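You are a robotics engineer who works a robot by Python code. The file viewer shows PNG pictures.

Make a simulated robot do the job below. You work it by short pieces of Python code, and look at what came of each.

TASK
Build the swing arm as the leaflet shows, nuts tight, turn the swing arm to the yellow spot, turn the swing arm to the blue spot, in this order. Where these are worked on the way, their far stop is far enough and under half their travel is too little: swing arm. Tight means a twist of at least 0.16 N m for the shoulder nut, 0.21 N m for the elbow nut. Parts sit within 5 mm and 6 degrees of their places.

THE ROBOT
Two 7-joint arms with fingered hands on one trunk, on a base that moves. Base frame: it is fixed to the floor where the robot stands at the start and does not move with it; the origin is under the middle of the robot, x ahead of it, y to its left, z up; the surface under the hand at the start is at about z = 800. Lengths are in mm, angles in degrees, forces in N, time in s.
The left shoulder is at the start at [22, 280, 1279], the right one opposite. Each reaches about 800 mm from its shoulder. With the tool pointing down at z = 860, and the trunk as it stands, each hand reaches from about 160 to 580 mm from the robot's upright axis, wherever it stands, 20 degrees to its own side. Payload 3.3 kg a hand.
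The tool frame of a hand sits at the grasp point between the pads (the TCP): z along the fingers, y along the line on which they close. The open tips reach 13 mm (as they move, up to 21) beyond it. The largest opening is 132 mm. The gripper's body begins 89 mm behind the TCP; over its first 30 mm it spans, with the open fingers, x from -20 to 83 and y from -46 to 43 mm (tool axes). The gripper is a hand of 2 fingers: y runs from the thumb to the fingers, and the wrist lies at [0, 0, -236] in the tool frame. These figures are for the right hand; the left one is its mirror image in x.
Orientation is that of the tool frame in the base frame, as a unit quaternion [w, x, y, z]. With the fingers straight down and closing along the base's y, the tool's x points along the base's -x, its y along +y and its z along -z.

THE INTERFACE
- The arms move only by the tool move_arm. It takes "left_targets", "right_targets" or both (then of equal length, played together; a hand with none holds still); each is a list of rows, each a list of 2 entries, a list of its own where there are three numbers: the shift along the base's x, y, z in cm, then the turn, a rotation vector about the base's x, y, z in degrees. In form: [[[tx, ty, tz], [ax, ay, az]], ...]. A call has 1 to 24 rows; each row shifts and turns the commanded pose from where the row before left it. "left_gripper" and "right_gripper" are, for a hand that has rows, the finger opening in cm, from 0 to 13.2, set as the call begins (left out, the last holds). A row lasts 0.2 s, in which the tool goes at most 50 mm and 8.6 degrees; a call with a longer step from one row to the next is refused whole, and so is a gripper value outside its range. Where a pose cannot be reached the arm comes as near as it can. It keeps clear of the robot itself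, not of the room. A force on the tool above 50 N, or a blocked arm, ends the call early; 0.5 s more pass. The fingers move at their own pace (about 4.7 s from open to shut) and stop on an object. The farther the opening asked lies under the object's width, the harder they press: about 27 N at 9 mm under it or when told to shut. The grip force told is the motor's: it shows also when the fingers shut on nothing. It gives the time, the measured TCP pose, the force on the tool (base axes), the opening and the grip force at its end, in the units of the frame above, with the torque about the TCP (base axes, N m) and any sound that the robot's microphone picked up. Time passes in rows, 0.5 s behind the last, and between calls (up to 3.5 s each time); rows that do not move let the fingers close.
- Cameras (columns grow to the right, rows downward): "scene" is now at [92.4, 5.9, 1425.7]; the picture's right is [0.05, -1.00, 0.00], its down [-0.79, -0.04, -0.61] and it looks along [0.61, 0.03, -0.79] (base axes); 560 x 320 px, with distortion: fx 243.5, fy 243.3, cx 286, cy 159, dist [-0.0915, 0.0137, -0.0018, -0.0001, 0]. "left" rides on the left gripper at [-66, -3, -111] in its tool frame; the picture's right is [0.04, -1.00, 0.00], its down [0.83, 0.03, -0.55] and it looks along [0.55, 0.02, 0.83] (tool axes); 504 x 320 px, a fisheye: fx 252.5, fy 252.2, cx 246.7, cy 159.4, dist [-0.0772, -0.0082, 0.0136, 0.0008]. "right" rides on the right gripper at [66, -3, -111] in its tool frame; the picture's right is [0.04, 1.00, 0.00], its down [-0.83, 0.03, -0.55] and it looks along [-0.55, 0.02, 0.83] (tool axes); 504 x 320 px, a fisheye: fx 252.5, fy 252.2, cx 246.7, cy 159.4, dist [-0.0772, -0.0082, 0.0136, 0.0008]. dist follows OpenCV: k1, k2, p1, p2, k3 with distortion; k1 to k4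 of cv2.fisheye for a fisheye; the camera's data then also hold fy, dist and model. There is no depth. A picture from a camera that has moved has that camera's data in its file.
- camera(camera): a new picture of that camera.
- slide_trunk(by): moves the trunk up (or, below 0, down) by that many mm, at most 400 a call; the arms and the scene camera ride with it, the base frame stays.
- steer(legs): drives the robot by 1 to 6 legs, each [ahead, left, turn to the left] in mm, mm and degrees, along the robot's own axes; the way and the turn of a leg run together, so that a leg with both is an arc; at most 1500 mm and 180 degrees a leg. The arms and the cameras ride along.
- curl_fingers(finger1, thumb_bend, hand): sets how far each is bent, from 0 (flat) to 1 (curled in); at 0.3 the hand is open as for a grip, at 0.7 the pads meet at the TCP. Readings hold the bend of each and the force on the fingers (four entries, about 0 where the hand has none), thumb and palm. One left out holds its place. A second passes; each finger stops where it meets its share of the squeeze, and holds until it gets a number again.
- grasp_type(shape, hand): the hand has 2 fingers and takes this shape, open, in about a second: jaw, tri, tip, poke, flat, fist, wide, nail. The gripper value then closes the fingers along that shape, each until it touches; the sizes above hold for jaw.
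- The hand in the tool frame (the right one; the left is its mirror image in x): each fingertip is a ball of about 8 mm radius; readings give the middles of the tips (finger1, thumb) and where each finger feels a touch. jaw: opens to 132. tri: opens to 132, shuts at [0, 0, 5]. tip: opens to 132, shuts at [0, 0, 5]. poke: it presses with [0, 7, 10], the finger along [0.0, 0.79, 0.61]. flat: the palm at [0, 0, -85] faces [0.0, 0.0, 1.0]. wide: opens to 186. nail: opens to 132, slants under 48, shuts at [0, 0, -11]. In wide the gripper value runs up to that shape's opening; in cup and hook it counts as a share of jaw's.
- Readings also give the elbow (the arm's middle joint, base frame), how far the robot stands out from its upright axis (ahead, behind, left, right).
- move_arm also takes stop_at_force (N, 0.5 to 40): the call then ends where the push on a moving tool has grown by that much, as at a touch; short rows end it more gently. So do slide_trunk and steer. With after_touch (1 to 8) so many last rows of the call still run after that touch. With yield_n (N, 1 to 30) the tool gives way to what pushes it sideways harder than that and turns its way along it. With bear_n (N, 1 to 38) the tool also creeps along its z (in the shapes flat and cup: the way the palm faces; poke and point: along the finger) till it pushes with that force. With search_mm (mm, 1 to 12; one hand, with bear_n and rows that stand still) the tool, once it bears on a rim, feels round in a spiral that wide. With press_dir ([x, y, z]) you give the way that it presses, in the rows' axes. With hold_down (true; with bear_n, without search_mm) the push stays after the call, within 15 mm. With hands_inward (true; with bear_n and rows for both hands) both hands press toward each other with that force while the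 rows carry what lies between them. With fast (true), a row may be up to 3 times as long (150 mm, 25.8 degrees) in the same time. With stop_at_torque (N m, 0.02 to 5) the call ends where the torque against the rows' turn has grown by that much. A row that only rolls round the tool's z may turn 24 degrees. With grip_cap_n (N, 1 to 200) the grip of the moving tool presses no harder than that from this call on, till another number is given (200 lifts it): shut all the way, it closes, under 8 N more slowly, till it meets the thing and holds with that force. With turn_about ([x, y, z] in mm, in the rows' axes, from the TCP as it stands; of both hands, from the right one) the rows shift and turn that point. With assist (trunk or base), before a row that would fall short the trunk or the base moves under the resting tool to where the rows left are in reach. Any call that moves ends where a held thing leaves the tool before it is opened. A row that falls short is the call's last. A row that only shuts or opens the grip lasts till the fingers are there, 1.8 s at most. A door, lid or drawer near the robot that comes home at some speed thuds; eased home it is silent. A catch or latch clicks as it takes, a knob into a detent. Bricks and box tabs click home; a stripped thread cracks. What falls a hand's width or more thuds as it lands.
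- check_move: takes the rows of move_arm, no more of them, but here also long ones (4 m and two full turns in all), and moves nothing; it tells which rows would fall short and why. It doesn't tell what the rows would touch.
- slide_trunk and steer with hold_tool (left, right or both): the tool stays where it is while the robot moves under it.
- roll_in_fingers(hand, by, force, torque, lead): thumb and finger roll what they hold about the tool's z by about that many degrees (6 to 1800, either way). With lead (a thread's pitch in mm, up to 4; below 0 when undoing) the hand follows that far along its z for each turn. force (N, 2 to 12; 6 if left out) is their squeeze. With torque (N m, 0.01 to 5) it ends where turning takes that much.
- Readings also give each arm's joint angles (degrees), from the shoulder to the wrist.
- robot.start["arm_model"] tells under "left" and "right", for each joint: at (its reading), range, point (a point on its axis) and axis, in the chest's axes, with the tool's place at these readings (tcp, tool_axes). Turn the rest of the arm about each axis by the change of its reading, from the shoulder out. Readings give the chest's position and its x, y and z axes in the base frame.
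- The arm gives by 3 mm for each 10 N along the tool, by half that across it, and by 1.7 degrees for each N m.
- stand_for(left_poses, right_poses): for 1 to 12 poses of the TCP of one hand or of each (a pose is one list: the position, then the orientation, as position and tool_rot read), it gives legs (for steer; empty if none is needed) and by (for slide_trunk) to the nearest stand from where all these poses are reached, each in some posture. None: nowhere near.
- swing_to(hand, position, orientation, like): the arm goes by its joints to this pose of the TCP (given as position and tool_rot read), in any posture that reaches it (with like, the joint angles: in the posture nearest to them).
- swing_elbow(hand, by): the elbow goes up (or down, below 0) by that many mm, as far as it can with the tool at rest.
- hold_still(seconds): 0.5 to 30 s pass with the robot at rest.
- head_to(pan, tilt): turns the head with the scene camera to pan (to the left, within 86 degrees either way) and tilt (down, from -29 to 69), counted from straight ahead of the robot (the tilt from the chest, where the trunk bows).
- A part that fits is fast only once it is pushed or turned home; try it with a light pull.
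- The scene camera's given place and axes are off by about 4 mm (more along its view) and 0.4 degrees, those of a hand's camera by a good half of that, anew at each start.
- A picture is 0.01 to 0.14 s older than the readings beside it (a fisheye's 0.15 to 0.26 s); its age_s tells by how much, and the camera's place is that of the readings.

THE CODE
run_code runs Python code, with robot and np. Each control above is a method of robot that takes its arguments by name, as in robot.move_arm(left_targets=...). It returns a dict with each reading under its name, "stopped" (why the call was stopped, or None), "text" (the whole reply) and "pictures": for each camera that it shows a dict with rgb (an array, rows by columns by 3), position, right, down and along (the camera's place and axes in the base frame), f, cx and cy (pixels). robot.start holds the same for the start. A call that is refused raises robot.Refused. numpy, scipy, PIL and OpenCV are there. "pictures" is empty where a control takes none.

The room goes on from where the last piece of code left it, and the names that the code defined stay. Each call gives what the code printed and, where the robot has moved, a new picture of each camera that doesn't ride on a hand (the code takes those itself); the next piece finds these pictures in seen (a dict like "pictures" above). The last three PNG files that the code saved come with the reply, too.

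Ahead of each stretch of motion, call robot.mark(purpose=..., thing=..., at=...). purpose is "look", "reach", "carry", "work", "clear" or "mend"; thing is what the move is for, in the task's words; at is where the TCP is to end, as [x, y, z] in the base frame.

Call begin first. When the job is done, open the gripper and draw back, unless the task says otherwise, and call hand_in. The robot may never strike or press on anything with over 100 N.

Request:
begin()

```text
The code runs in /workdir/runs/start0.
time: 0.0
left_position: [314.0, 263.3, 1238.9]
left_tool_rot: [-0.001, -0.001, 1.0, -0.001]
left_contact_force: [0.6, 0.2, 0.2]
left_wrist_torque: [-0.02, -0.02, 0.0]
left_width: 131.9
left_finger_force: 0.1
left_shape: jaw
left_bend: [0.3, 0.3]
left_finger forces: [0.0, 0.0, 0.0, 0.0, 0.0, 0.0]
left_fingertips: [[0.6, 73.3, 5.0], [-0.7, -74.4, 4.4]]
left_joint angles: [154.7, 30.3, -118.8, 108.3, -83.7, 52.7, -113.4]
left_elbow: [149.6, 407.0, 1511.5]
right_position: [283.7, -6.7, 1230.9]
right_tool_rot: [0.0, 0.0, 1.0, 0.0]
right_contact_force: [-0.6, 0.1, -0.1]
right_wrist_torque: [-0.01, -0.04, 0.02]
right_width: 131.8
right_finger_force: 0.1
right_shape: jaw
right_bend: [0.3, 0.3]
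right_finger forces: [0.1, 0.0, 0.0, 0.0, 0.1, 0.1]
right_fingertips: [[0.0, 74.4, 4.9], [0.6, -74.3, 4.8]]
right_joint angles: [143.0, -8.5, -94.5, 82.8, -83.7, 52.9, 92.2]
right_elbow: [198.6, -211.2, 1501.1]
trunk travel left (down, up): [-560.0, 201.0]
robot x, y, heading: [1.0, -2.3, 0.1]
stands out: [406.0, 280.0, 477.0, 338.0]
chest position: [5.7, 1.1, 1277.6]
chest axes: [[0.9999, 0.0, -0.012], [0.0, 1.0, -0.0013], [0.012, 0.0013, 0.9999]]
head pan, tilt: [3.0, 52.3]
at 0 s; pictures: scene
```

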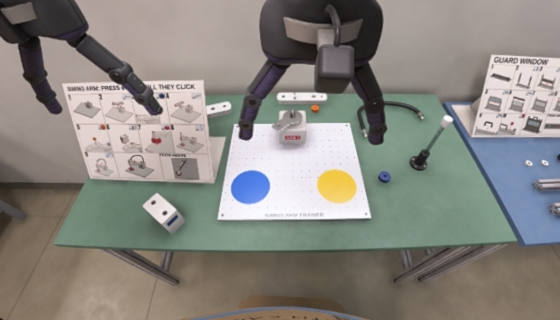

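```python
from PIL import Image
import cv2, os
print(os.getcwd())
print({k:(v if k not in('pictures','text') else None) for k,v in robot.start.items()})
def save(p,name,scale=3,box=None):
    im=Image.fromarray(p['rgb'] if isinstance(p,dict) else p)
    if box: im=im.crop(box)
    im=im.resize((im.width*scale,im.height*scale),Image.LANCZOS)
    im.save(name)
P={}
for c in ['scene','left','right']:
    r=robot.camera(camera=c)
    p=r['pictures'][c]; P[c+'0']=p
    print({k:v for k,v in p.items() if k!='rgb'})
    save(p,c+'0.png')
```

```text
/workdir/runs/start0
{'stopped': None, 'text': None, 'time': 0.0, 'left_position': [314.0, 263.3, 1238.9], 'left_tool_rot': [-0.001, -0.001, 1.0, -0.001], 'left_contact_force': [0.6, 0.2, 0.2], 'left_wrist_torque': [-0.02, -0.02, 0.0], 'left_width': 131.9, 'left_finger_force': 0.1, 'left_shape': 'jaw', 'left_bend': [0.3, 0.3], 'left_finger forces': [0.0, 0.0, 0.0, 0.0, 0.0, 0.0], 'left_fingertips': [[0.6, 73.3, 5.0], [-0.7, -74.4, 4.4]], 'left_joint angles': [154.7, 30.3, -118.8, 108.3, -83.7, 52.7, -113.4], 'left_elbow': [149.6, 407.0, 1511.5], 'right_position': [283.7, -6.7, 1230.9], 'right_tool_rot': [0.0, 0.0, 1.0, 0.0], 'right_contact_force': [-0.6, 0.1, -0.1], 'right_wrist_torque': [-0.01, -0.04, 0.02], 'right_width': 131.8, 'right_finger_force': 0.1, 'right_shape': 'jaw', 'right_bend': [0.3, 0.3], 'right_finger forces': [0.1, 0.0, 0.0, 0.0, 0.1, 0.1], 'right_fingertips': [[0.0, 74.4, 4.9], [0.6, -74.3, 4.8]], 'right_joint angles': [143.0, -8.5, -94.5, 82.8, -83.7, 52.9, 92.2], 'right_elbow': [198.6, -211.2, 1501.1], 'trunk travel left (down, up)': [-560.0, 201.0], 'robot x, y, heading': [1.0, -2.3, 0.1], 'stands out': [406.0, 280.0, 477.0, 338.0], 'chest position': [5.7, 1.1, 1277.6], 'chest axes': [[0.9999, 0.0, -0.012], [0.0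, 1.0, -0.0013], [0.012, 0.0013, 0.9999]], 'head pan, tilt': [3.0, 52.3], 'pictures': None, 'arm_model': {'left': {'at': [154.66, 30.28, -118.76, 108.34, -83.68, 52.74, -113.4], 'range': [[-66.0, 170.0], [-23.0, 147.0], [-147.0, 147.0], [2.0, 144.0], [-84.0, 84.0], [-115.0, 115.0], [-172.0, 172.0]], 'point': [[16.4, 212.5, 1.2], [16.4, 278.6, 1.3], [48.5, 322.5, 69.6], [141.0, 403.7, 234.5], [250.7, 236.7, 245.1], [303.0, 259.2, 203.0], [303.7, 259.3, 148.0]], 'axis': [[0.0, -1.0, -0.0013], [-0.905, -0.0006, 0.4255], [-0.3674, -0.5032, -0.7821], [0.6901, 0.4162, -0.592], [-0.545, -0.2394, -0.8036], [-0.3973, 0.9177, -0.0039], [-0.0134, -0.0015, 0.9999]], 'slides': [False, False, False, False, False, False, False], 'tcp': [306.1, 259.5, -33.4], 'tool_axes': [[-0.9999, -0.0002, -0.0134], [-0.0002, 1.0, 0.0015], [0.0134, 0.0015, -0.9999]]}, 'right': {'at': [142.98, -8.49, -94.54, 82.84, -83.72, 52.88, 92.23], 'range': [[-66.0, 170.0], [-23.0, 147.0], [-147.0, 147.0], [2.0, 144.0], [-84.0, 84.0], [-115.0, 115.0], [-172.0, 172.0]], 'point': [[16.4, -215.8, 0.6], [16.4, -281.9, 0.6], [68.2, -269.1, 69.7], [188.4, -211.3, 226.4], [214.9, -13.3, 236.6], [271.9, -11.0, 194.6], [272.7, -10.9, 139.6]], 'axis': [[0.0, -1.0, -0.0013], [0.8002, 0.0008, -0.5998], [0.5932, 0.1466, 0.7916], [-0.8047, 0.0776, 0.5886], [0.5917, 0.0226, 0.8059], [-0.039, 0.9992, 0.0006], [0.0142, 0.0012, -0.9999]], 'slides': [False, False, False, False, False, False, False], 'tcp': [275.2, -10.7, -41.7], 'tool_axes': [[-0.9999, -0.0001, -0.0142], [-0.0002, 1.0, 0.0012], [0.0142, 0.0012, -0.9999]]}}}
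{'position': array([  92.4,    5.9, 1425.7]), 'right': array([ 0.053 , -0.9986,  0.0011]), 'down': array([-0.792 , -0.0428, -0.609 ]), 'along': array([ 0.6082,  0.0314, -0.7931]), 'f': 243.5, 'cx': 286.0, 'cy': 159.0, 'fy': 243.3, 'dist': array([-0.0915,  0.0137, -0.0018, -0.0001,  0.    ]), 'model': 'radial', 'age_s': 0.037}
{'position': array([ 381.1,  260.3, 1348.7]), 'right': array([-4.020e-02, -9.992e-01,  2.000e-04]), 'down': array([-0.8315,  0.0337,  0.5545]), 'along': array([-0.5541,  0.0222, -0.8322]), 'f': 252.5, 'cx': 246.7, 'cy': 159.4, 'fy': 252.2, 'dist': array([-0.0772, -0.0082,  0.0136,  0.0008]), 'model': 'fisheye', 'age_s': 0.232}
{'position': array([ 218.4,   -9.5, 1343.8]), 'right': array([-0.0387,  0.9993, -0.0014]), 'down': array([0.8323, 0.033 , 0.5533]), 'along': array([ 0.5529,  0.0203, -0.833 ]), 'f': 252.5, 'cx': 246.7, 'cy': 159.4, 'fy': 252.2, 'dist': array([-0.0772, -0.0082,  0.0136,  0.0008]), 'model': 'fisheye', 'age_s': 0.219}
at 0 s; pictures: scene0.png, left0.png, right0.png
```

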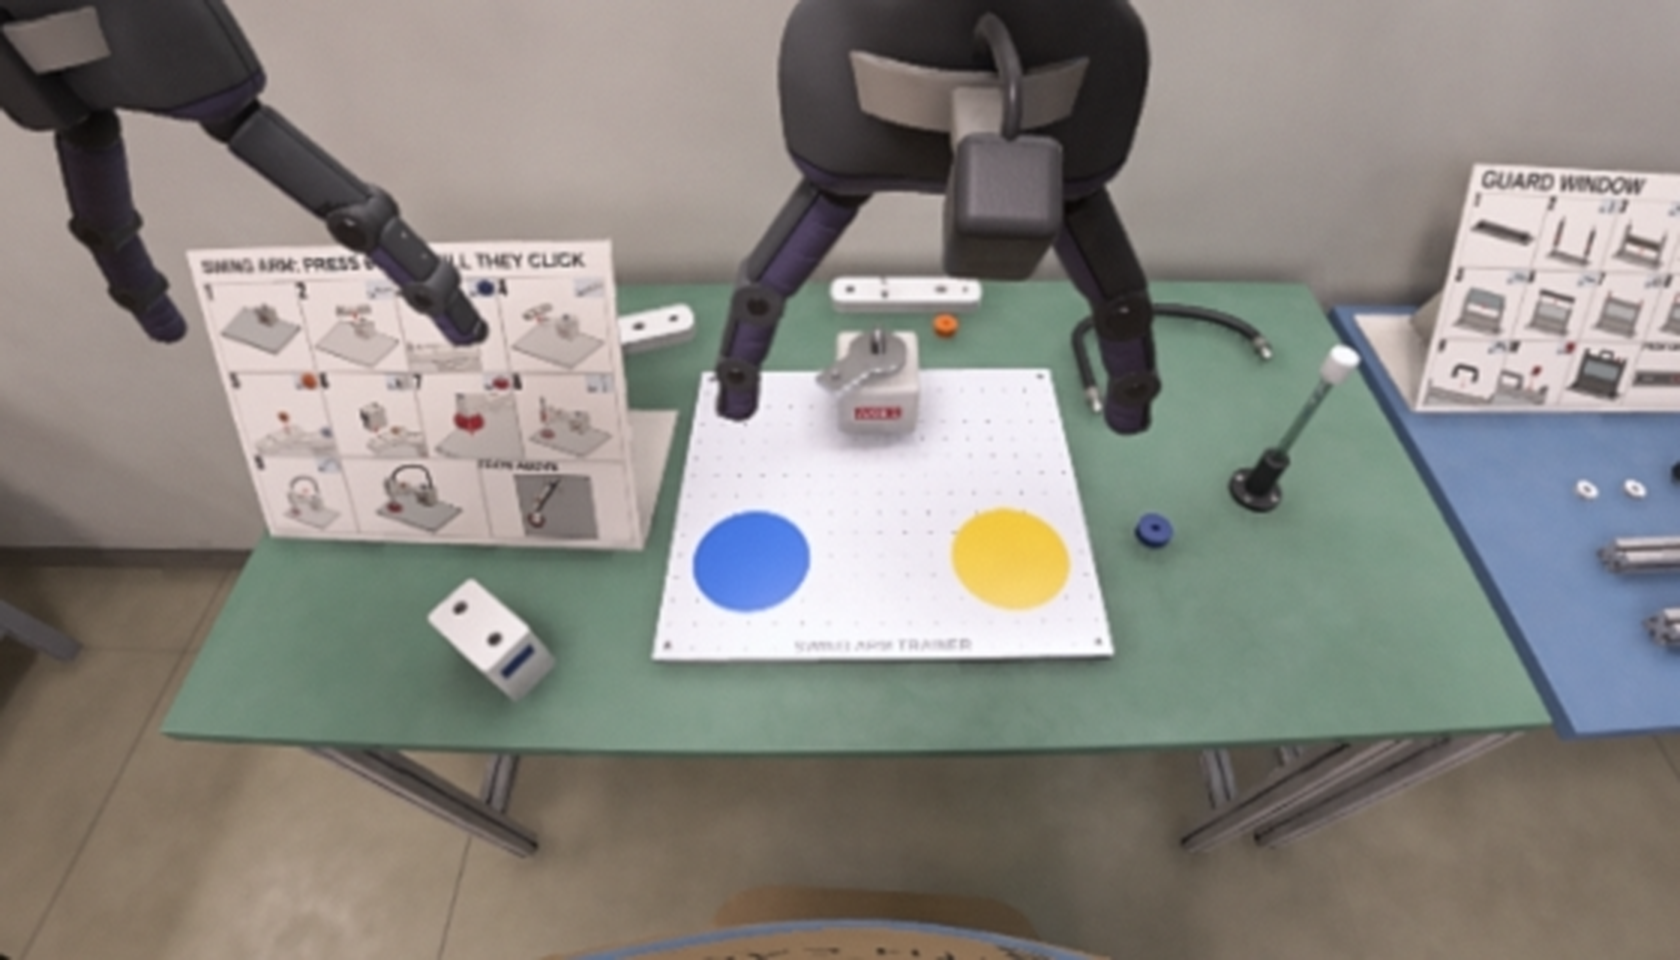

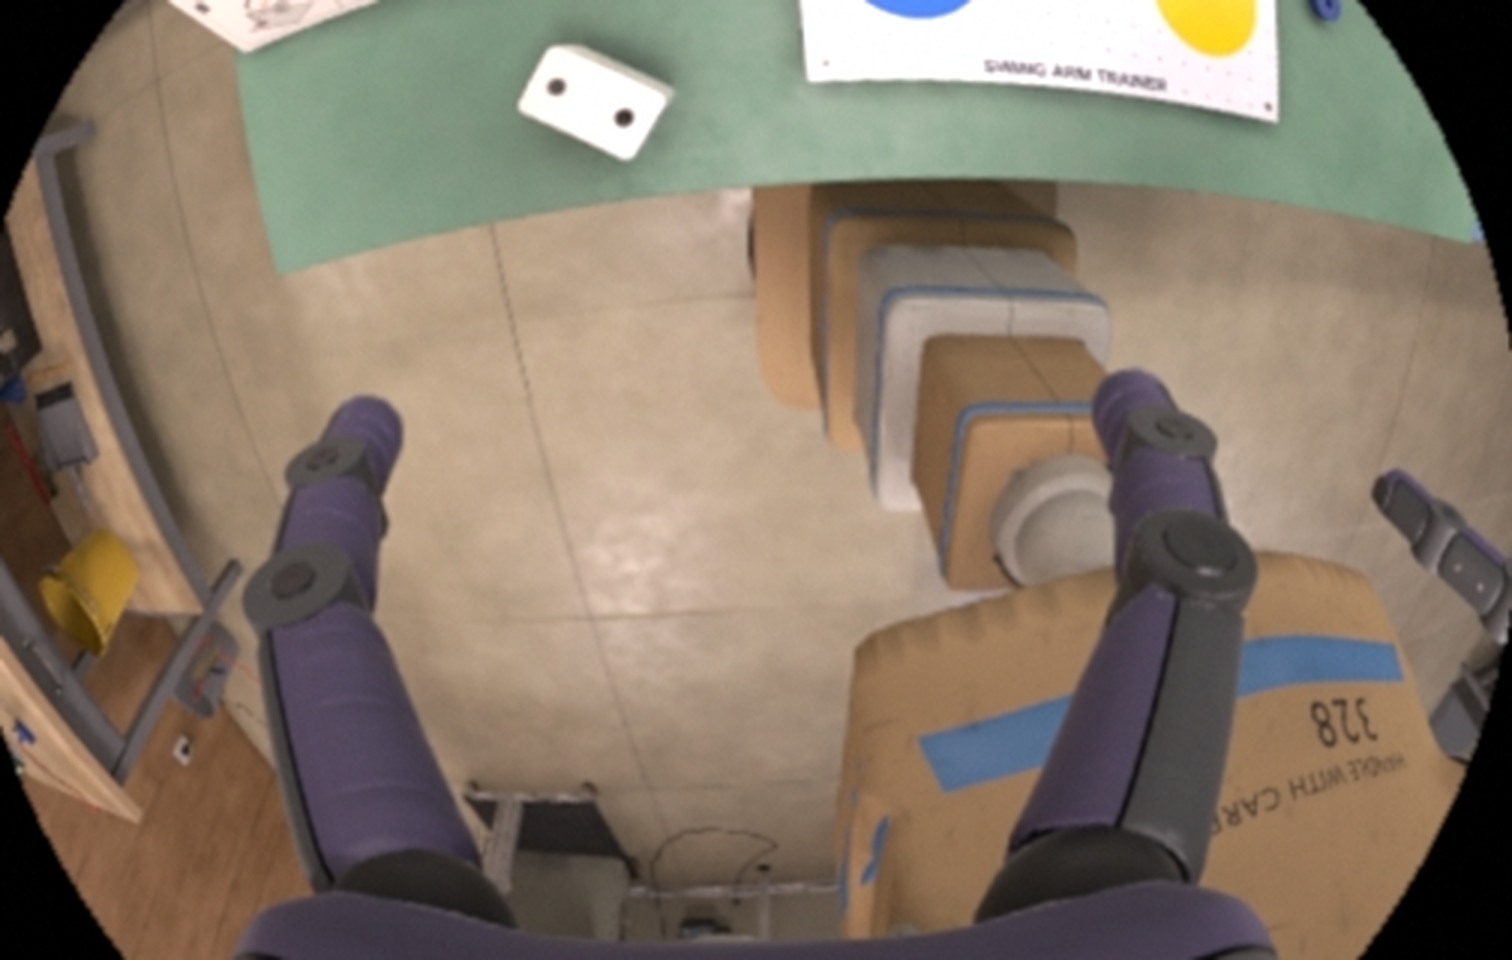

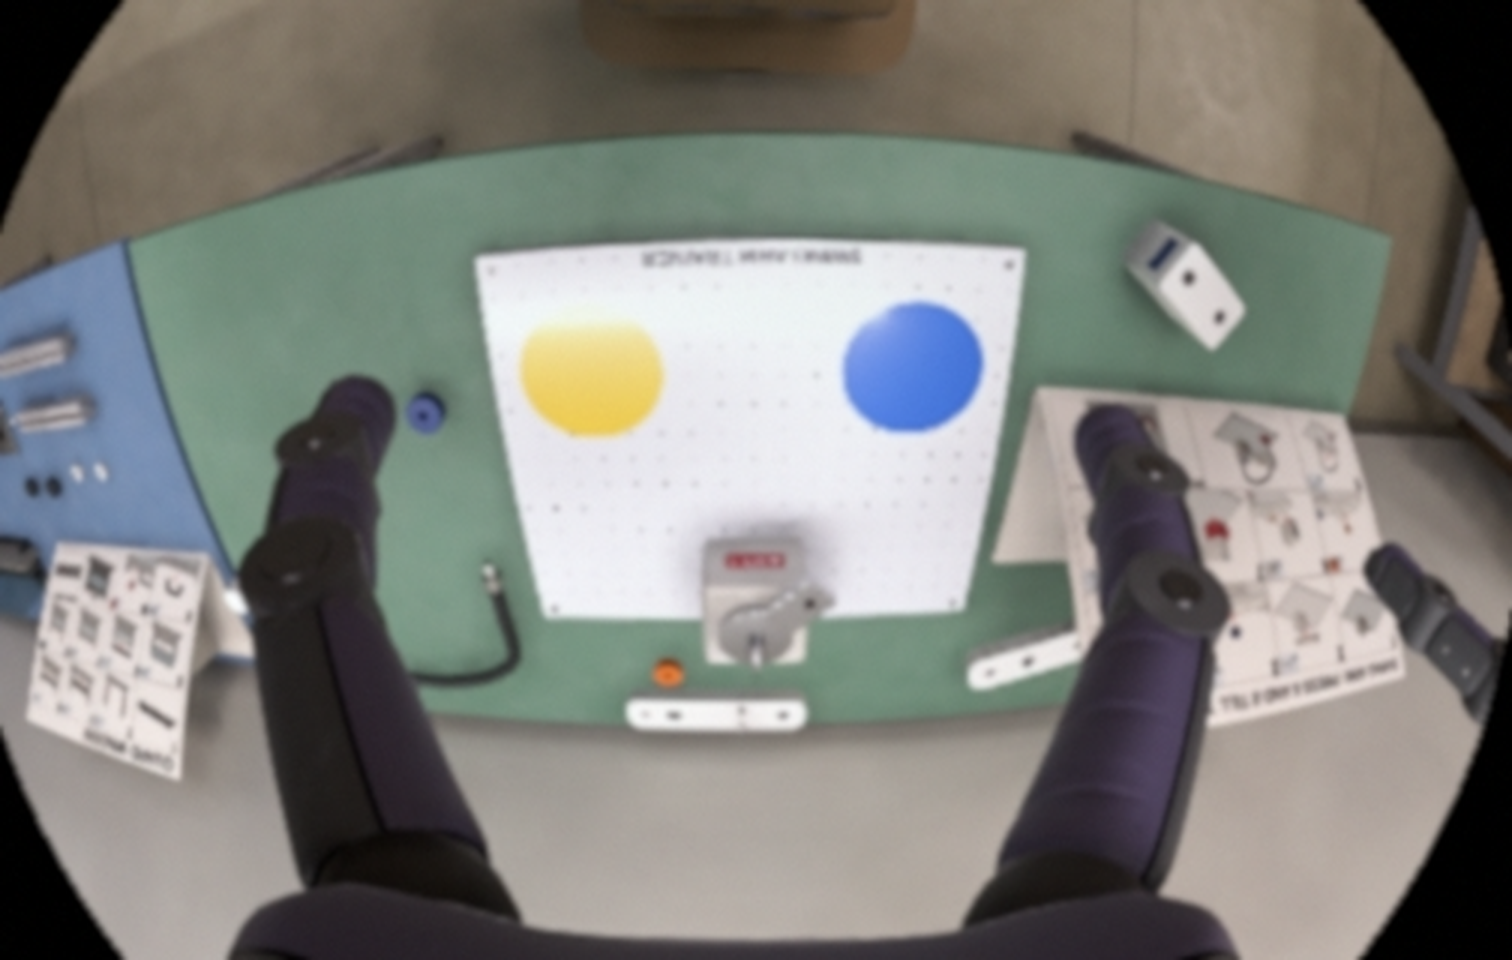

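```python
def shot(c,n=1):
    ps=[robot.camera(camera=c)['pictures'][c] for i in range(n)]
    p=dict(ps[-1]); p['rgb']=np.clip(np.mean([q['rgb'].astype(float) for q in ps],0)+.5,0,255).astype(np.uint8)
    return p
p=shot('scene',6); P['scene0']=p
save(p,'a.png',8,(55,70,240,190))
save(p,'b.png',7,(250,85,470,195))
print(robot.camera(camera='scene')['text'])
```

```text
taken
at 0 s; pictures: a.png, b.png
```

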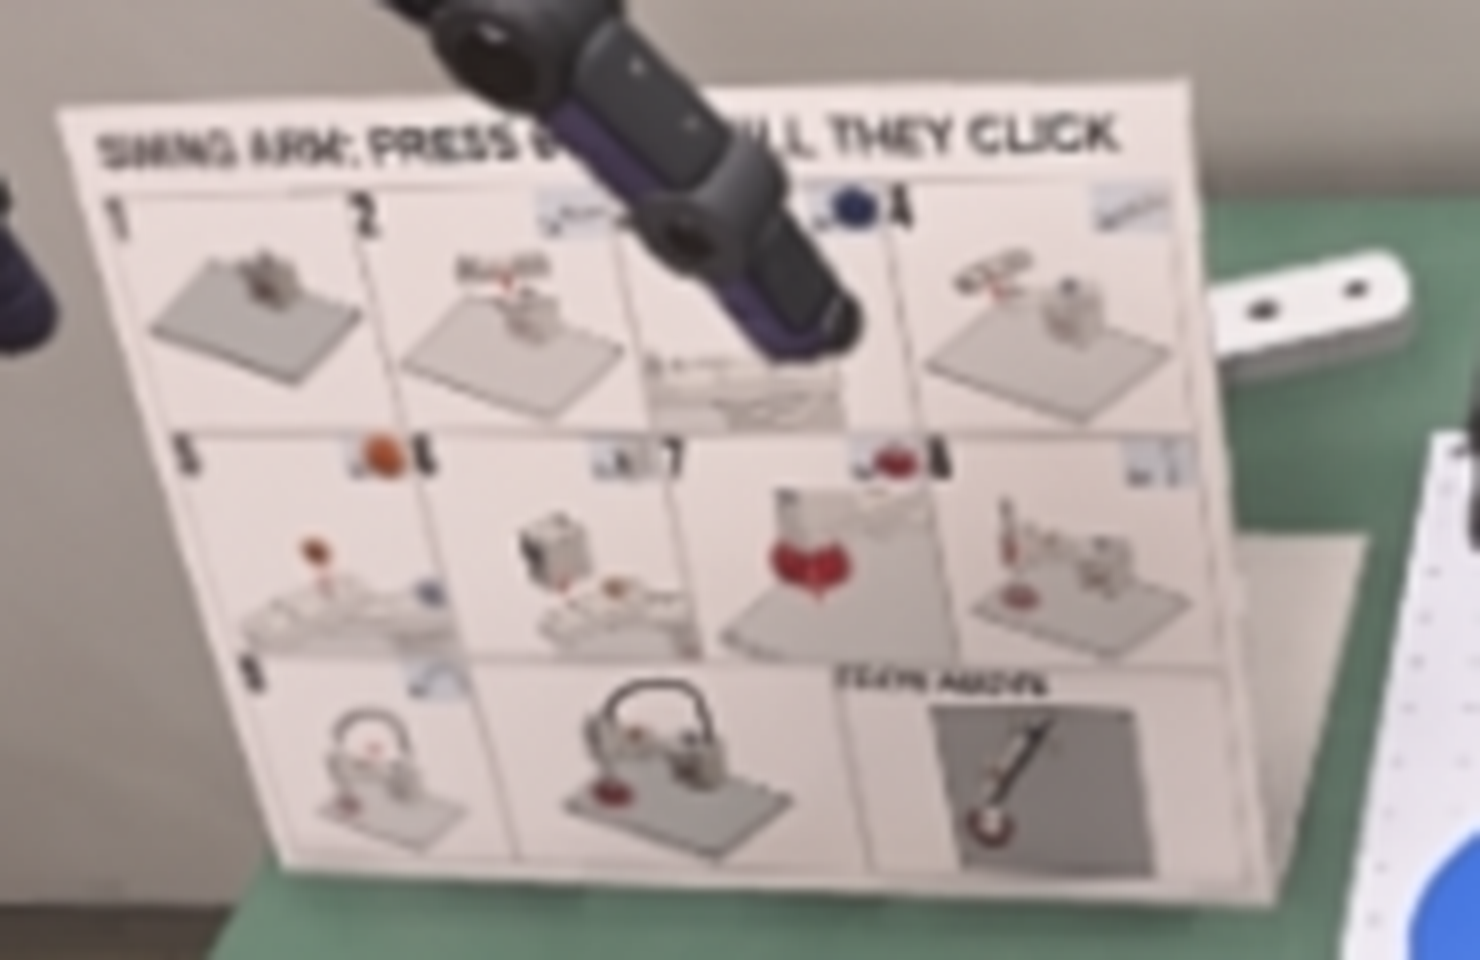

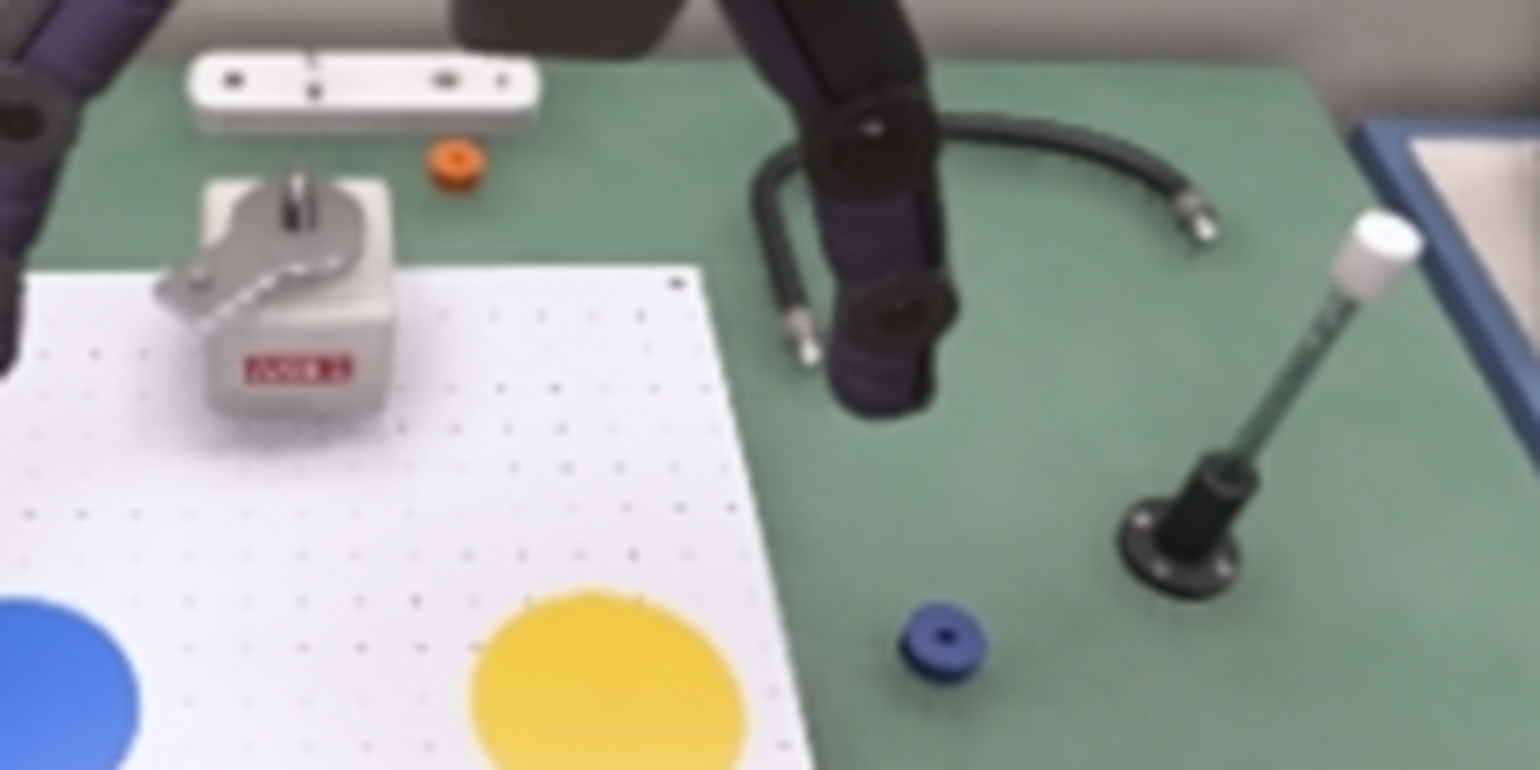

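```python
from scipy.spatial.transform import Rotation as Rot
def Kmat(p): return np.array([[p['f'],0,p['cx']],[0,p['fy'],p['cy']],[0,0,1.]])
def Rc(p): return np.array([p['right'],p['down'],p['along']]).T
def ray(p,u,v):
    pt=np.array([[[u,v]]],float)
    if p['model']=='fisheye': q=cv2.fisheye.undistortPoints(pt,Kmat(p),np.array(p['dist'],float))
    else: q=cv2.undistortPointsIter(pt,Kmat(p),np.array(p['dist'],float),None,None,(3,100,1e-9))
    d=Rc(p)@np.array([q[0,0,0],q[0,0,1],1.]); return d/np.linalg.norm(d)
def hit(p,u,v,z):
    d=ray(p,u,v); o=np.array(p['position']); return o+d*(z-o[2])/d[2]
def proj(p,X):
    X=np.atleast_2d(np.array(X,float)); c=(X-np.array(p['position']))@Rc(p)
    k=p['dist']
    if p['model']=='fisheye':
        r=np.hypot(c[:,0],c[:,1]); th=np.arctan2(r,c[:,2])
        td=th*(1+k[0]*th**2+k[1]*th**4+k[2]*th**6+k[3]*th**8)
        x=c[:,0]/np.maximum(r,1e-9)*td; y=c[:,1]/np.maximum(r,1e-9)*td
    else:
        a=c[:,0]/c[:,2]; b=c[:,1]/c[:,2]; r2=a*a+b*b; f=1+k[0]*r2+k[1]*r2**2+k[4]*r2**3
        x=a*f+2*k[2]*a*b+k[3]*(r2+2*a*a); y=b*f+k[2]*(r2+2*b*b)+2*k[3]*a*b
    return np.c_[x*p['f']+p['cx'],y*p['fy']+p['cy']]
def tri(obs):
    A=np.zeros((3,3)); b=np.zeros(3)
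    for p,u,v in obs:
        d=ray(p,u,v); M=np.eye(3)-np.outer(d,d); A+=M; b+=M@np.array(p['position'])
    X=np.linalg.solve(A,b)
    return X.round(1),[ (proj(p,X)[0]-[u,v]).round(1) for p,u,v in obs]
def px(x,y,s=3,o=(0,0)): return ((x+.5)/s-.5+o[0],(y+.5)/s-.5+o[1])
np.set_printoptions(suppress=True,precision=3,linewidth=160)
S=P['scene0'];R=P['right0'];L=P['left0']
for n,a,b in [('board FL',(654,657),(1025,249)),('board FR',(1113,654),(474,256)),('board BL',(702,372),(965,609)),('board BR',(1050,369),(545,617)),
  ('blue nut',(1155,528),(424,414)),('orange nut',(945,323),(667,675)),('link hole1',(850,289),(784,715)),('link hole2',(941,289),(674,715)),
  ('leaf BR',(643,548),(1038,388)),('leaf BL',(271,536),(1345,414)),('leaf TR',(611,240),(1209,726)),('leaf TL',(188,251),(1405,677)),('block h1',(460,608),(1219,317)),('block h2',(494,639),(1188,277)),
  ('stud top',(877,331),(757,660)),('table FL',(165,732),(1391,237)),('link2 h',(639,326),(1027,661)),('link2 h2',(673,318),(990,673)),('hose end',(1097,405),(489,572))]:
    print(n,tri([(S,*px(*a)),(R,*px(*b))]))
for n,a in [('table BR',(1306,283)),('table B',(700,284)),('probe base',(1255,489)),('hose end2',(1266,352)),('leafbase',(678,410))]:
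    print(n,hit(S,*px(*a),800))
```

```text
board FL (array([346.3, 203. , 825.2]), [array([-1.1, -0.9]), array([-1.2, -1. ])])
board FR (array([ 378.5, -213.2,  801.3]), [array([-0.4,  0.1]), array([-0.5,  0.1])])
board BL (array([684.3, 217.2, 844.7]), [array([-0.4, -0.9]), array([-0.4, -1.1])])
board BR (array([ 844.5, -221.7,  713.4]), [array([-0.3,  0.1]), array([-0.3,  0.1])])
blue nut (array([ 522.9, -279.9,  798.8]), [array([-0.4,  0.2]), array([-0.5,  0.2])])
orange nut (array([952.2, -78.2, 698.3]), [array([-0.2, -0.1]), array([-0.3, -0.1])])
link hole1 (array([816.2,  55.4, 864.8]), [array([-0.2, -0.8]), array([-0.2, -0.9])])
link hole2 (array([951. , -65.8, 764.1]), [array([-0.4, -0.4]), array([-0.5, -0.5])])
leaf BR (array([466.5, 243.3, 812.9]), [array([-0.9, -1.1]), array([-1.1, -1.3])])
leaf BL (array([443.7, 629. , 834.3]), [array([-0.8, -1.7]), array([-0.7, -1.6])])
leaf TR (array([ 364.9,  130.4, 1239.4]), [array([-0.1, -1.7]), array([-0. , -2.4])])
leaf TL (array([ 586.2,  630. , 1079.2]), [array([-0.3, -2.3]), array([-0., -2.])])
block h1 (array([359.3, 367.3, 873.5]), [array([-1. , -1.3]), array([-1. , -1.4])])
block h2 (array([333.3, 327.4, 871.7]), [array([-0.9, -1.1]), array([-1. , -1.2])])
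stud top (array([667.7,  18.8, 926.9]), [array([-0.4, -0.6]), array([-0.6, -0.7])])
table FL (array([242.5, 639.1, 819.3]), [array([-1.4, -2.1]), array([-1.1, -1.9])])
link2 h (array([772.6, 314.7, 834. ]), [array([-0.2, -1. ]), array([-0.2, -1.1])])
link2 h2 (array([785.3, 273.7, 837.5]), [array([-0.2, -1. ]), array([-0.2, -1.1])])
hose end (array([ 751.7, -267.8,  742.2]), [array([-0.,  0.]), array([-0.,  0.])])
table BR [ 957.237 -589.647  800.   ]
table B [895.834 266.477 800.   ]
probe base [ 579.853 -404.21   800.   ]
hose end2 [ 804.765 -483.299  800.   ]
leafbase [660.956 247.496 800.   ]
at 0 s; pictures: none, as the robot has not moved
```

```python
for n,a,b in [('board FL',(654,657),(1025,249)),('board FR',(1113,654),(474,256)),('board BL',(702,372),(965,609)),('board BR',(1050,369),(545,617)),
  ('blue nut',(1155,528),(424,414)),('orange nut',(945,323),(667,675)),('link hole1',(850,289),(784,715)),('link hole2',(941,289),(674,715)),
  ('leaf BR',(643,548),(1038,388)),('leaf BL',(271,536),(1345,414)),('table FL',(165,732),(1391,237)),('link2 h',(639,326),(1027,661)),('leafbase',(678,410),(993,562))]:
    print(n,hit(S,*px(*a),805).round(),hit(R,*px(*b),805).round())
print(tri([(S,*px(654,657)),(L,*px(808,80))]),tri([(S,*px(1113,654)),(L,*px(1277,121))]),tri([(S,*px(165,732)),(L,*px(281,276))]))
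print(tri([(R,*px(1025,249)),(L,*px(808,80))]),tri([(R,*px(474,256)),(L,*px(1277,121))]),tri([(R,*px(1391,237)),(L,*px(281,276))]))
print(tri([(S,*px(460,608)),(L,*px(556,87))]),tri([(S,*px(494,639)),(L,*px(624,117))]))
BR=hit(S,*px(643,548),800);BL=hit(S,*px(271,536),800); e=(BL-BR)/np.linalg.norm(BL-BR)
for B,t in [(BR,(611,240)),(BL,(188,251))]:
    d=ray(S,*px(*t)); o=S['position']; print(B,o+d*((B-o)@e)/(d@e))
```

```text
board FL [353. 206. 805.] [353. 215. 805.]
board FR [ 377. -213.  805.] [ 377. -211.  805.]
board BL [720. 229. 805.] [726. 238. 805.]
board BR [ 748. -194.  805.] [ 753. -190.  805.]
blue nut [ 519. -279.  805.] [ 519. -275.  805.]
orange nut [826. -67. 805.] [831. -66. 805.]
link hole1 [888.  60. 805.] [896.  65. 805.]
link hole2 [895. -63. 805.] [902. -60. 805.]
leaf BR [468. 243. 805.] [473. 251. 805.]
leaf BL [455. 654. 805.] [462. 673. 805.]
table FL [241. 646. 805.] [247. 666. 805.]
link2 h [800. 327. 805.] [810. 336. 805.]
leafbase [656. 246. 805.] [663. 253. 805.]
(array([355.3, 211.4, 794.3]), [array([-0.8,  0.5]), array([ 0.9, -0.7])]) (array([ 378.6, -214.2,  801.5]), [array([-0. ,  0.1]), array([ 0.1, -0. ])]) (array([246. , 682.8, 777.2]), [array([-2.7,  0.2]), array([ 1.6, -1.5])])
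(array([353.7, 214.5, 805.2]), [array([-0.1,  0.2]), array([-0.1,  0.2])]) (array([ 378. , -211.3,  804. ]), [array([-0.1,  0.2]), array([-0.1,  0.1])]) (array([247.8, 673.8, 798.6]), [array([0., 0.]), array([0., 0.])])
(array([365.6, 380.5, 850.4]), [array([-1. ,  0.3]), array([ 1. , -0.8])]) (array([338. , 336.8, 852. ]), [array([-0.7,  0.3]), array([ 0.7, -0.6])])
[470.825 244.621 800.   ] [ 623.01   249.299 1057.789]
[458.095 658.751 800.   ] [ 608.762  663.382 1055.894]
at 0 s; pictures: none, as the robot has not moved
```

```python
ST={'r':robot.start}
def q2R(q): return Rot.from_quat([q[1],q[2],q[3],q[0]])
def R2q(R): q=R.as_quat(); return [float(q[3]),float(q[0]),float(q[1]),float(q[2])]
def pose(h): r=ST['r']; return np.array(r[h+'_position'],float),q2R(r[h+'_tool_rot'])
def show(r,hs=('left','right')):
    if 'left_position' in r: ST['r']=r
    print('t',r.get('time'),'stopped:',r.get('stopped'),{k:v for k,v in r.items() if k not in robot.start and k!='pictures'})
    first=[l for l in r['text'].split('\n') if l.split(':')[0] not in r]
    if first: print('  ',first)
    for h in ([hs] if isinstance(hs,str) else hs):
        print('  ',h,r[h+'_position'],r[h+'_tool_rot'],'F',r[h+'_contact_force'],'T',r[h+'_wrist_torque'],'w',r[h+'_width'],'g',r[h+'_finger_force'],'q',r[h+'_joint angles'])
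    return r
DOWN=Rot.from_matrix(np.diag([-1.,1,-1]))
def Rd(yaw=0,pitch=0,roll=0):
    # pitch>0: fingers lean forward (+x); applied after yaw about base axes
    return Rot.from_euler('x',roll,degrees=True)*Rot.from_euler('y',-pitch,degrees=True)*Rot.from_euler('z',yaw,degrees=True)*DOWN
def rows_to(p0,R0,wps,step=40,astep=8,n=None):
    rows=[]
    for p,Rr in wps:
        p=np.array(p,float); Rr=R0 if Rr is None else Rr
        d=p-p0; rv=np.degrees((Rr*R0.inv()).as_rotvec())
        k=n or max(1,int(np.ceil(max(np.linalg.norm(d)/step,np.linalg.norm(rv)/astep))))
        rows+=[[list(map(float,d/k/10)),list(map(float,rv/k))]]*k
        p0,R0=p,Rr
    return rows
AM=robot.start['arm_model']
def chest(r=None):
    r=r or ST['r']; return np.array(r['chest position']),np.array(r['chest axes']).T
def fk(h,q,ch=None):
    m=AM[h]; Rm=np.eye(3); t=np.zeros(3); pts=[]; axs=[]
    for i in range(7):
        a=np.array(m['axis'][i]); a=a/np.linalg.norm(a); c=np.array(m['point'][i])
        pts.append(Rm@c+t); axs.append(Rm@a)
        Ri=Rot.from_rotvec(a*np.radians(q[i]-m['at'][i])).as_matrix()
        t=Rm@(c-Ri@c)+t; Rm=Rm@Ri
    cp,cR=ch or chest()
    return cp+cR@(Rm@np.array(m['tcp'])+t), cR@Rm@np.array(m['tool_axes']).T, np.array(pts)@cR.T+cp, np.array(axs)@cR.T
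for h in ['left','right']:
    print(fk(h,robot.start[h+'_joint angles'])[:2]); print(fk(h,np.zeros(7)))
p0,R0=pose('left')
for tgt,Rr in [([425,450,1000],Rd(0,92)),([400,450,1030],Rd(0,85))]:
    print(robot.check_move(left_targets=rows_to(p0,R0,[(tgt,Rr)]))['text'])
```

```text
(array([ 311.655,  260.829, 1240.41 ]), array([[-1.   , -0.002,  0.003],
       [-0.002,  1.   ,  0.   ],
       [-0.003,  0.   , -1.   ]]))
(array([ 14.52 , 279.706, 481.936]), array([[-0.   ,  1.   , -0.009],
       [ 1.   ,  0.   ,  0.   ],
       [ 0.   , -0.009, -1.   ]]), array([[  22.113,  213.602, 1278.327],
       [  22.12 ,  279.702, 1278.314],
       [  21.299,  279.663, 1191.013],
       [  47.641,  279.654,  986.941],
       [  17.49 ,  279.729,  789.143],
       [  16.778,  279.695,  718.339],
       [  16.29 ,  279.667,  663.338]]), array([[-0.   , -1.   ,  0.   ],
       [ 1.   , -0.   , -0.009],
       [ 0.009, -0.   ,  1.   ],
       [ 0.   , -1.   ,  0.   ],
       [ 1.   ,  0.   , -0.009],
       [ 0.   , -1.   ,  0.   ],
       [ 0.009, -0.   ,  1.   ]]))
(array([ 280.219,   -9.286, 1232.872]), array([[-1.   , -0.001,  0.002],
       [-0.001,  1.   ,  0.001],
       [-0.002,  0.001, -1.   ]]))
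(array([  14.888, -280.854,  481.979]), array([[-0.   ,  1.   , -0.009],
       [ 1.   ,  0.   ,  0.   ],
       [ 0.   , -0.009, -1.   ]]), array([[  22.106, -214.699, 1278.284],
       [  22.155, -280.799, 1278.214],
       [  21.346, -280.799, 1190.917],
       [  47.803, -280.799,  986.855],
       [  17.642, -280.854,  789.121],
       [  17.07 , -280.9  ,  718.286],
       [  16.551, -280.932,  663.284]]), array([[-0.   , -1.   ,  0.   ],
       [-1.   ,  0.   ,  0.009],
       [-0.009, -0.   , -1.   ],
       [ 0.   , -1.   ,  0.   ],
       [-1.   , -0.   ,  0.009],
       [ 0.   , -1.   , -0.   ],
       [-0.009,  0.   , -1.   ]]))
left hand would fall short: row 5, 6, 7, 8, 9, 10, 11, 12 (row 5: joint 1, 3, 4 at its end (1 is at the shoulder); short by 27.0 mm and 8.0 degrees; another posture of the arm reaches the last pose; with assist the robot looks for a place from which the rows are in reach)
left fingertips at the last pose, as now bent (base frame): [[429.0, 523.0, 1001.0], [429.0, 374.0, 1001.0]]
left hand would fall short: row 4, 5, 6, 7, 8, 9, 10, 11 (row 4: joint 4 at its end (1 is at the shoulder); short by 6.0 mm and 2.0 degrees; another posture of the arm reaches the last pose; with assist the robot looks for a place from which the rows are in reach)
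left fingertips at the last pose, as now bent (base frame): [[404.0, 523.0, 1031.0], [404.0, 374.0, 1030.0]]
at 0 s; pictures: scene
```

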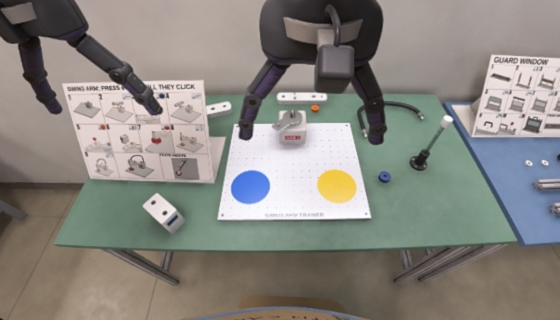

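```python
from scipy.optimize import least_squares
def ik(h,p,Rr,q0,ch=None,w=0.02):
    m=AM[h]; lo=np.array(m['range'])[:,0]; hi=np.array(m['range'])[:,1]; q0=np.clip(np.array(q0,float),lo+.1,hi-.1)
    def f(q):
        a,b,_,_=fk(h,q,ch)
        return np.r_[a-np.array(p),3*np.degrees((Rot.from_matrix(b)*Rr.inv()).as_rotvec()),w*(q-q0)]
    s=least_squares(f,q0,bounds=(lo,hi)); return s.x.round(1),round(float(np.linalg.norm(s.fun[:6])),1)
def path_ypr(p0,a0,p1,a1,n,ease=True):
    out=[]
    for i in range(1,n+1):
        s=i/n
        if ease: s=0.6*s+0.4*(3*s*s-2*s**3)
        out.append((np.array(p0)+(np.array(p1)-np.array(p0))*s,Rd(*(np.array(a0)+(np.array(a1)-np.array(a0))*s))))
    return out
p0,R0=pose('left')
for yaw in (-180,180):
  for tgt,pit in [([420,450,990],25),([380,450,1040],20)]:
    w=path_ypr(p0,(0,0,0),tgt,(yaw,pit,0),24,False)
    print(yaw,tgt,robot.check_move(left_targets=rows_to(p0,R0,w,n=1))['text'])
    q=ST['r']['left_joint angles']
    for p,Rr in w: q,e=ik('left',p,Rr,q)
    print(q,e,fk('left',q)[2][3])
```

```text
-180 [420, 450, 990] left hand would fall short: row 9, 10, 11, 12, 13, 14, 15, 16, 17, 18, 19, 20, 21, 22, 23, 24 (row 9: joint 3, 7 at its end (1 is at the shoulder); short by 8.0 mm and 4.0 degrees; another posture of the arm reaches the last pose; with assist the robot looks for a place from which the rows are in reach)
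left fingertips at the last pose, as now bent (base frame): [[421.0, 375.0, 986.0], [421.0, 524.0, 986.0]]
[ 114.2   -2.6 -147.   144.   -84.   -31.5 -172. ] 186.1 [ 297.354  251.114 1373.113]
-180 [380, 450, 1040] left hand would fall short: row 9, 10, 11, 12, 13, 14, 15, 16, 17, 18, 19, 20, 21, 22, 23, 24 (row 9: joint 3, 7 at its end (1 is at the shoulder); short by 8.0 mm and 5.0 degrees; another posture of the arm reaches the last pose; with assist the robot looks for a place from which the rows are in reach)
left fingertips at the last pose, as now bent (base frame): [[382.0, 375.0, 1036.0], [382.0, 524.0, 1036.0]]
[ 115.5   -7.2 -147.   144.   -84.   -23.9 -172. ] 183.8 [ 292.208  227.938 1377.97 ]
180 [420, 450, 990] every row is in reach
left fingertips at the last pose, as now bent (base frame): [[421.0, 375.0, 986.0], [421.0, 524.0, 986.0]]
[ 120.3   72.5 -130.2  111.8  -55.9  -11.1   35.4] 0.0 [ 125.039  550.87  1316.201]
180 [380, 450, 1040] every row is in reach
left fingertips at the last pose, as now bent (base frame): [[382.0, 375.0, 1036.0], [382.0, 524.0, 1036.0]]
[ 134.3   74.7 -130.   117.7  -72.1   -2.4   40.5] 0.0 [ 105.237  554.804 1332.815]
at 0 s; pictures: scene
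```

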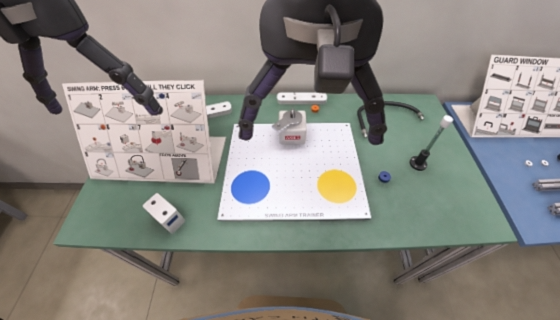

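```python
def mv(h,rows,grip=None,**kw):
    a={h+'_targets':rows}
    if grip is not None: a[h+'_gripper']=grip/10
    r=robot.move_arm(**a,**kw); return show(r,h)
def save180(p,name,scale=3,box=None):
    save(np.ascontiguousarray(p['rgb'][::-1,::-1]),name,scale,box)
p0,R0=pose('left')
tgt=[445,548,975]
rows=rows_to(p0,R0,path_ypr(p0,(0,0,0),tgt,(180,26,0),24,False),n=1)
c=robot.check_move(left_targets=rows)['text']; print(c)
if c.startswith('every'):
    robot.mark(purpose='look',thing='leaflet',at=tgt)
    r=mv('left',rows); print(r['pictures'].keys())
    P['leafL']=shot('left',6); save180(P['leafL'],'a.png',3); save180(P['leafL'],'b.png',5,(110,0,400,320))
```

```text
every row is in reach
left fingertips at the last pose, as now bent (base frame): [[447.0, 473.0, 971.0], [448.0, 622.0, 971.0]]
t 5.9 stopped: None {"left joints allow a turn about the tool's z of": [190.0, -160.0]}
   left [447.2, 546.6, 976.2] [0.002, 0.975, -0.004, 0.223] F [1.0, 0.6, 0.2] T [-0.03, 0.03, 0.01] w 131.9 g 0.1 q [110.2, 76.4, -121.5, 90.0, -52.4, -1.4, 13.1]
dict_keys([])
at 6 s; pictures: scene, a.png, b.png
```

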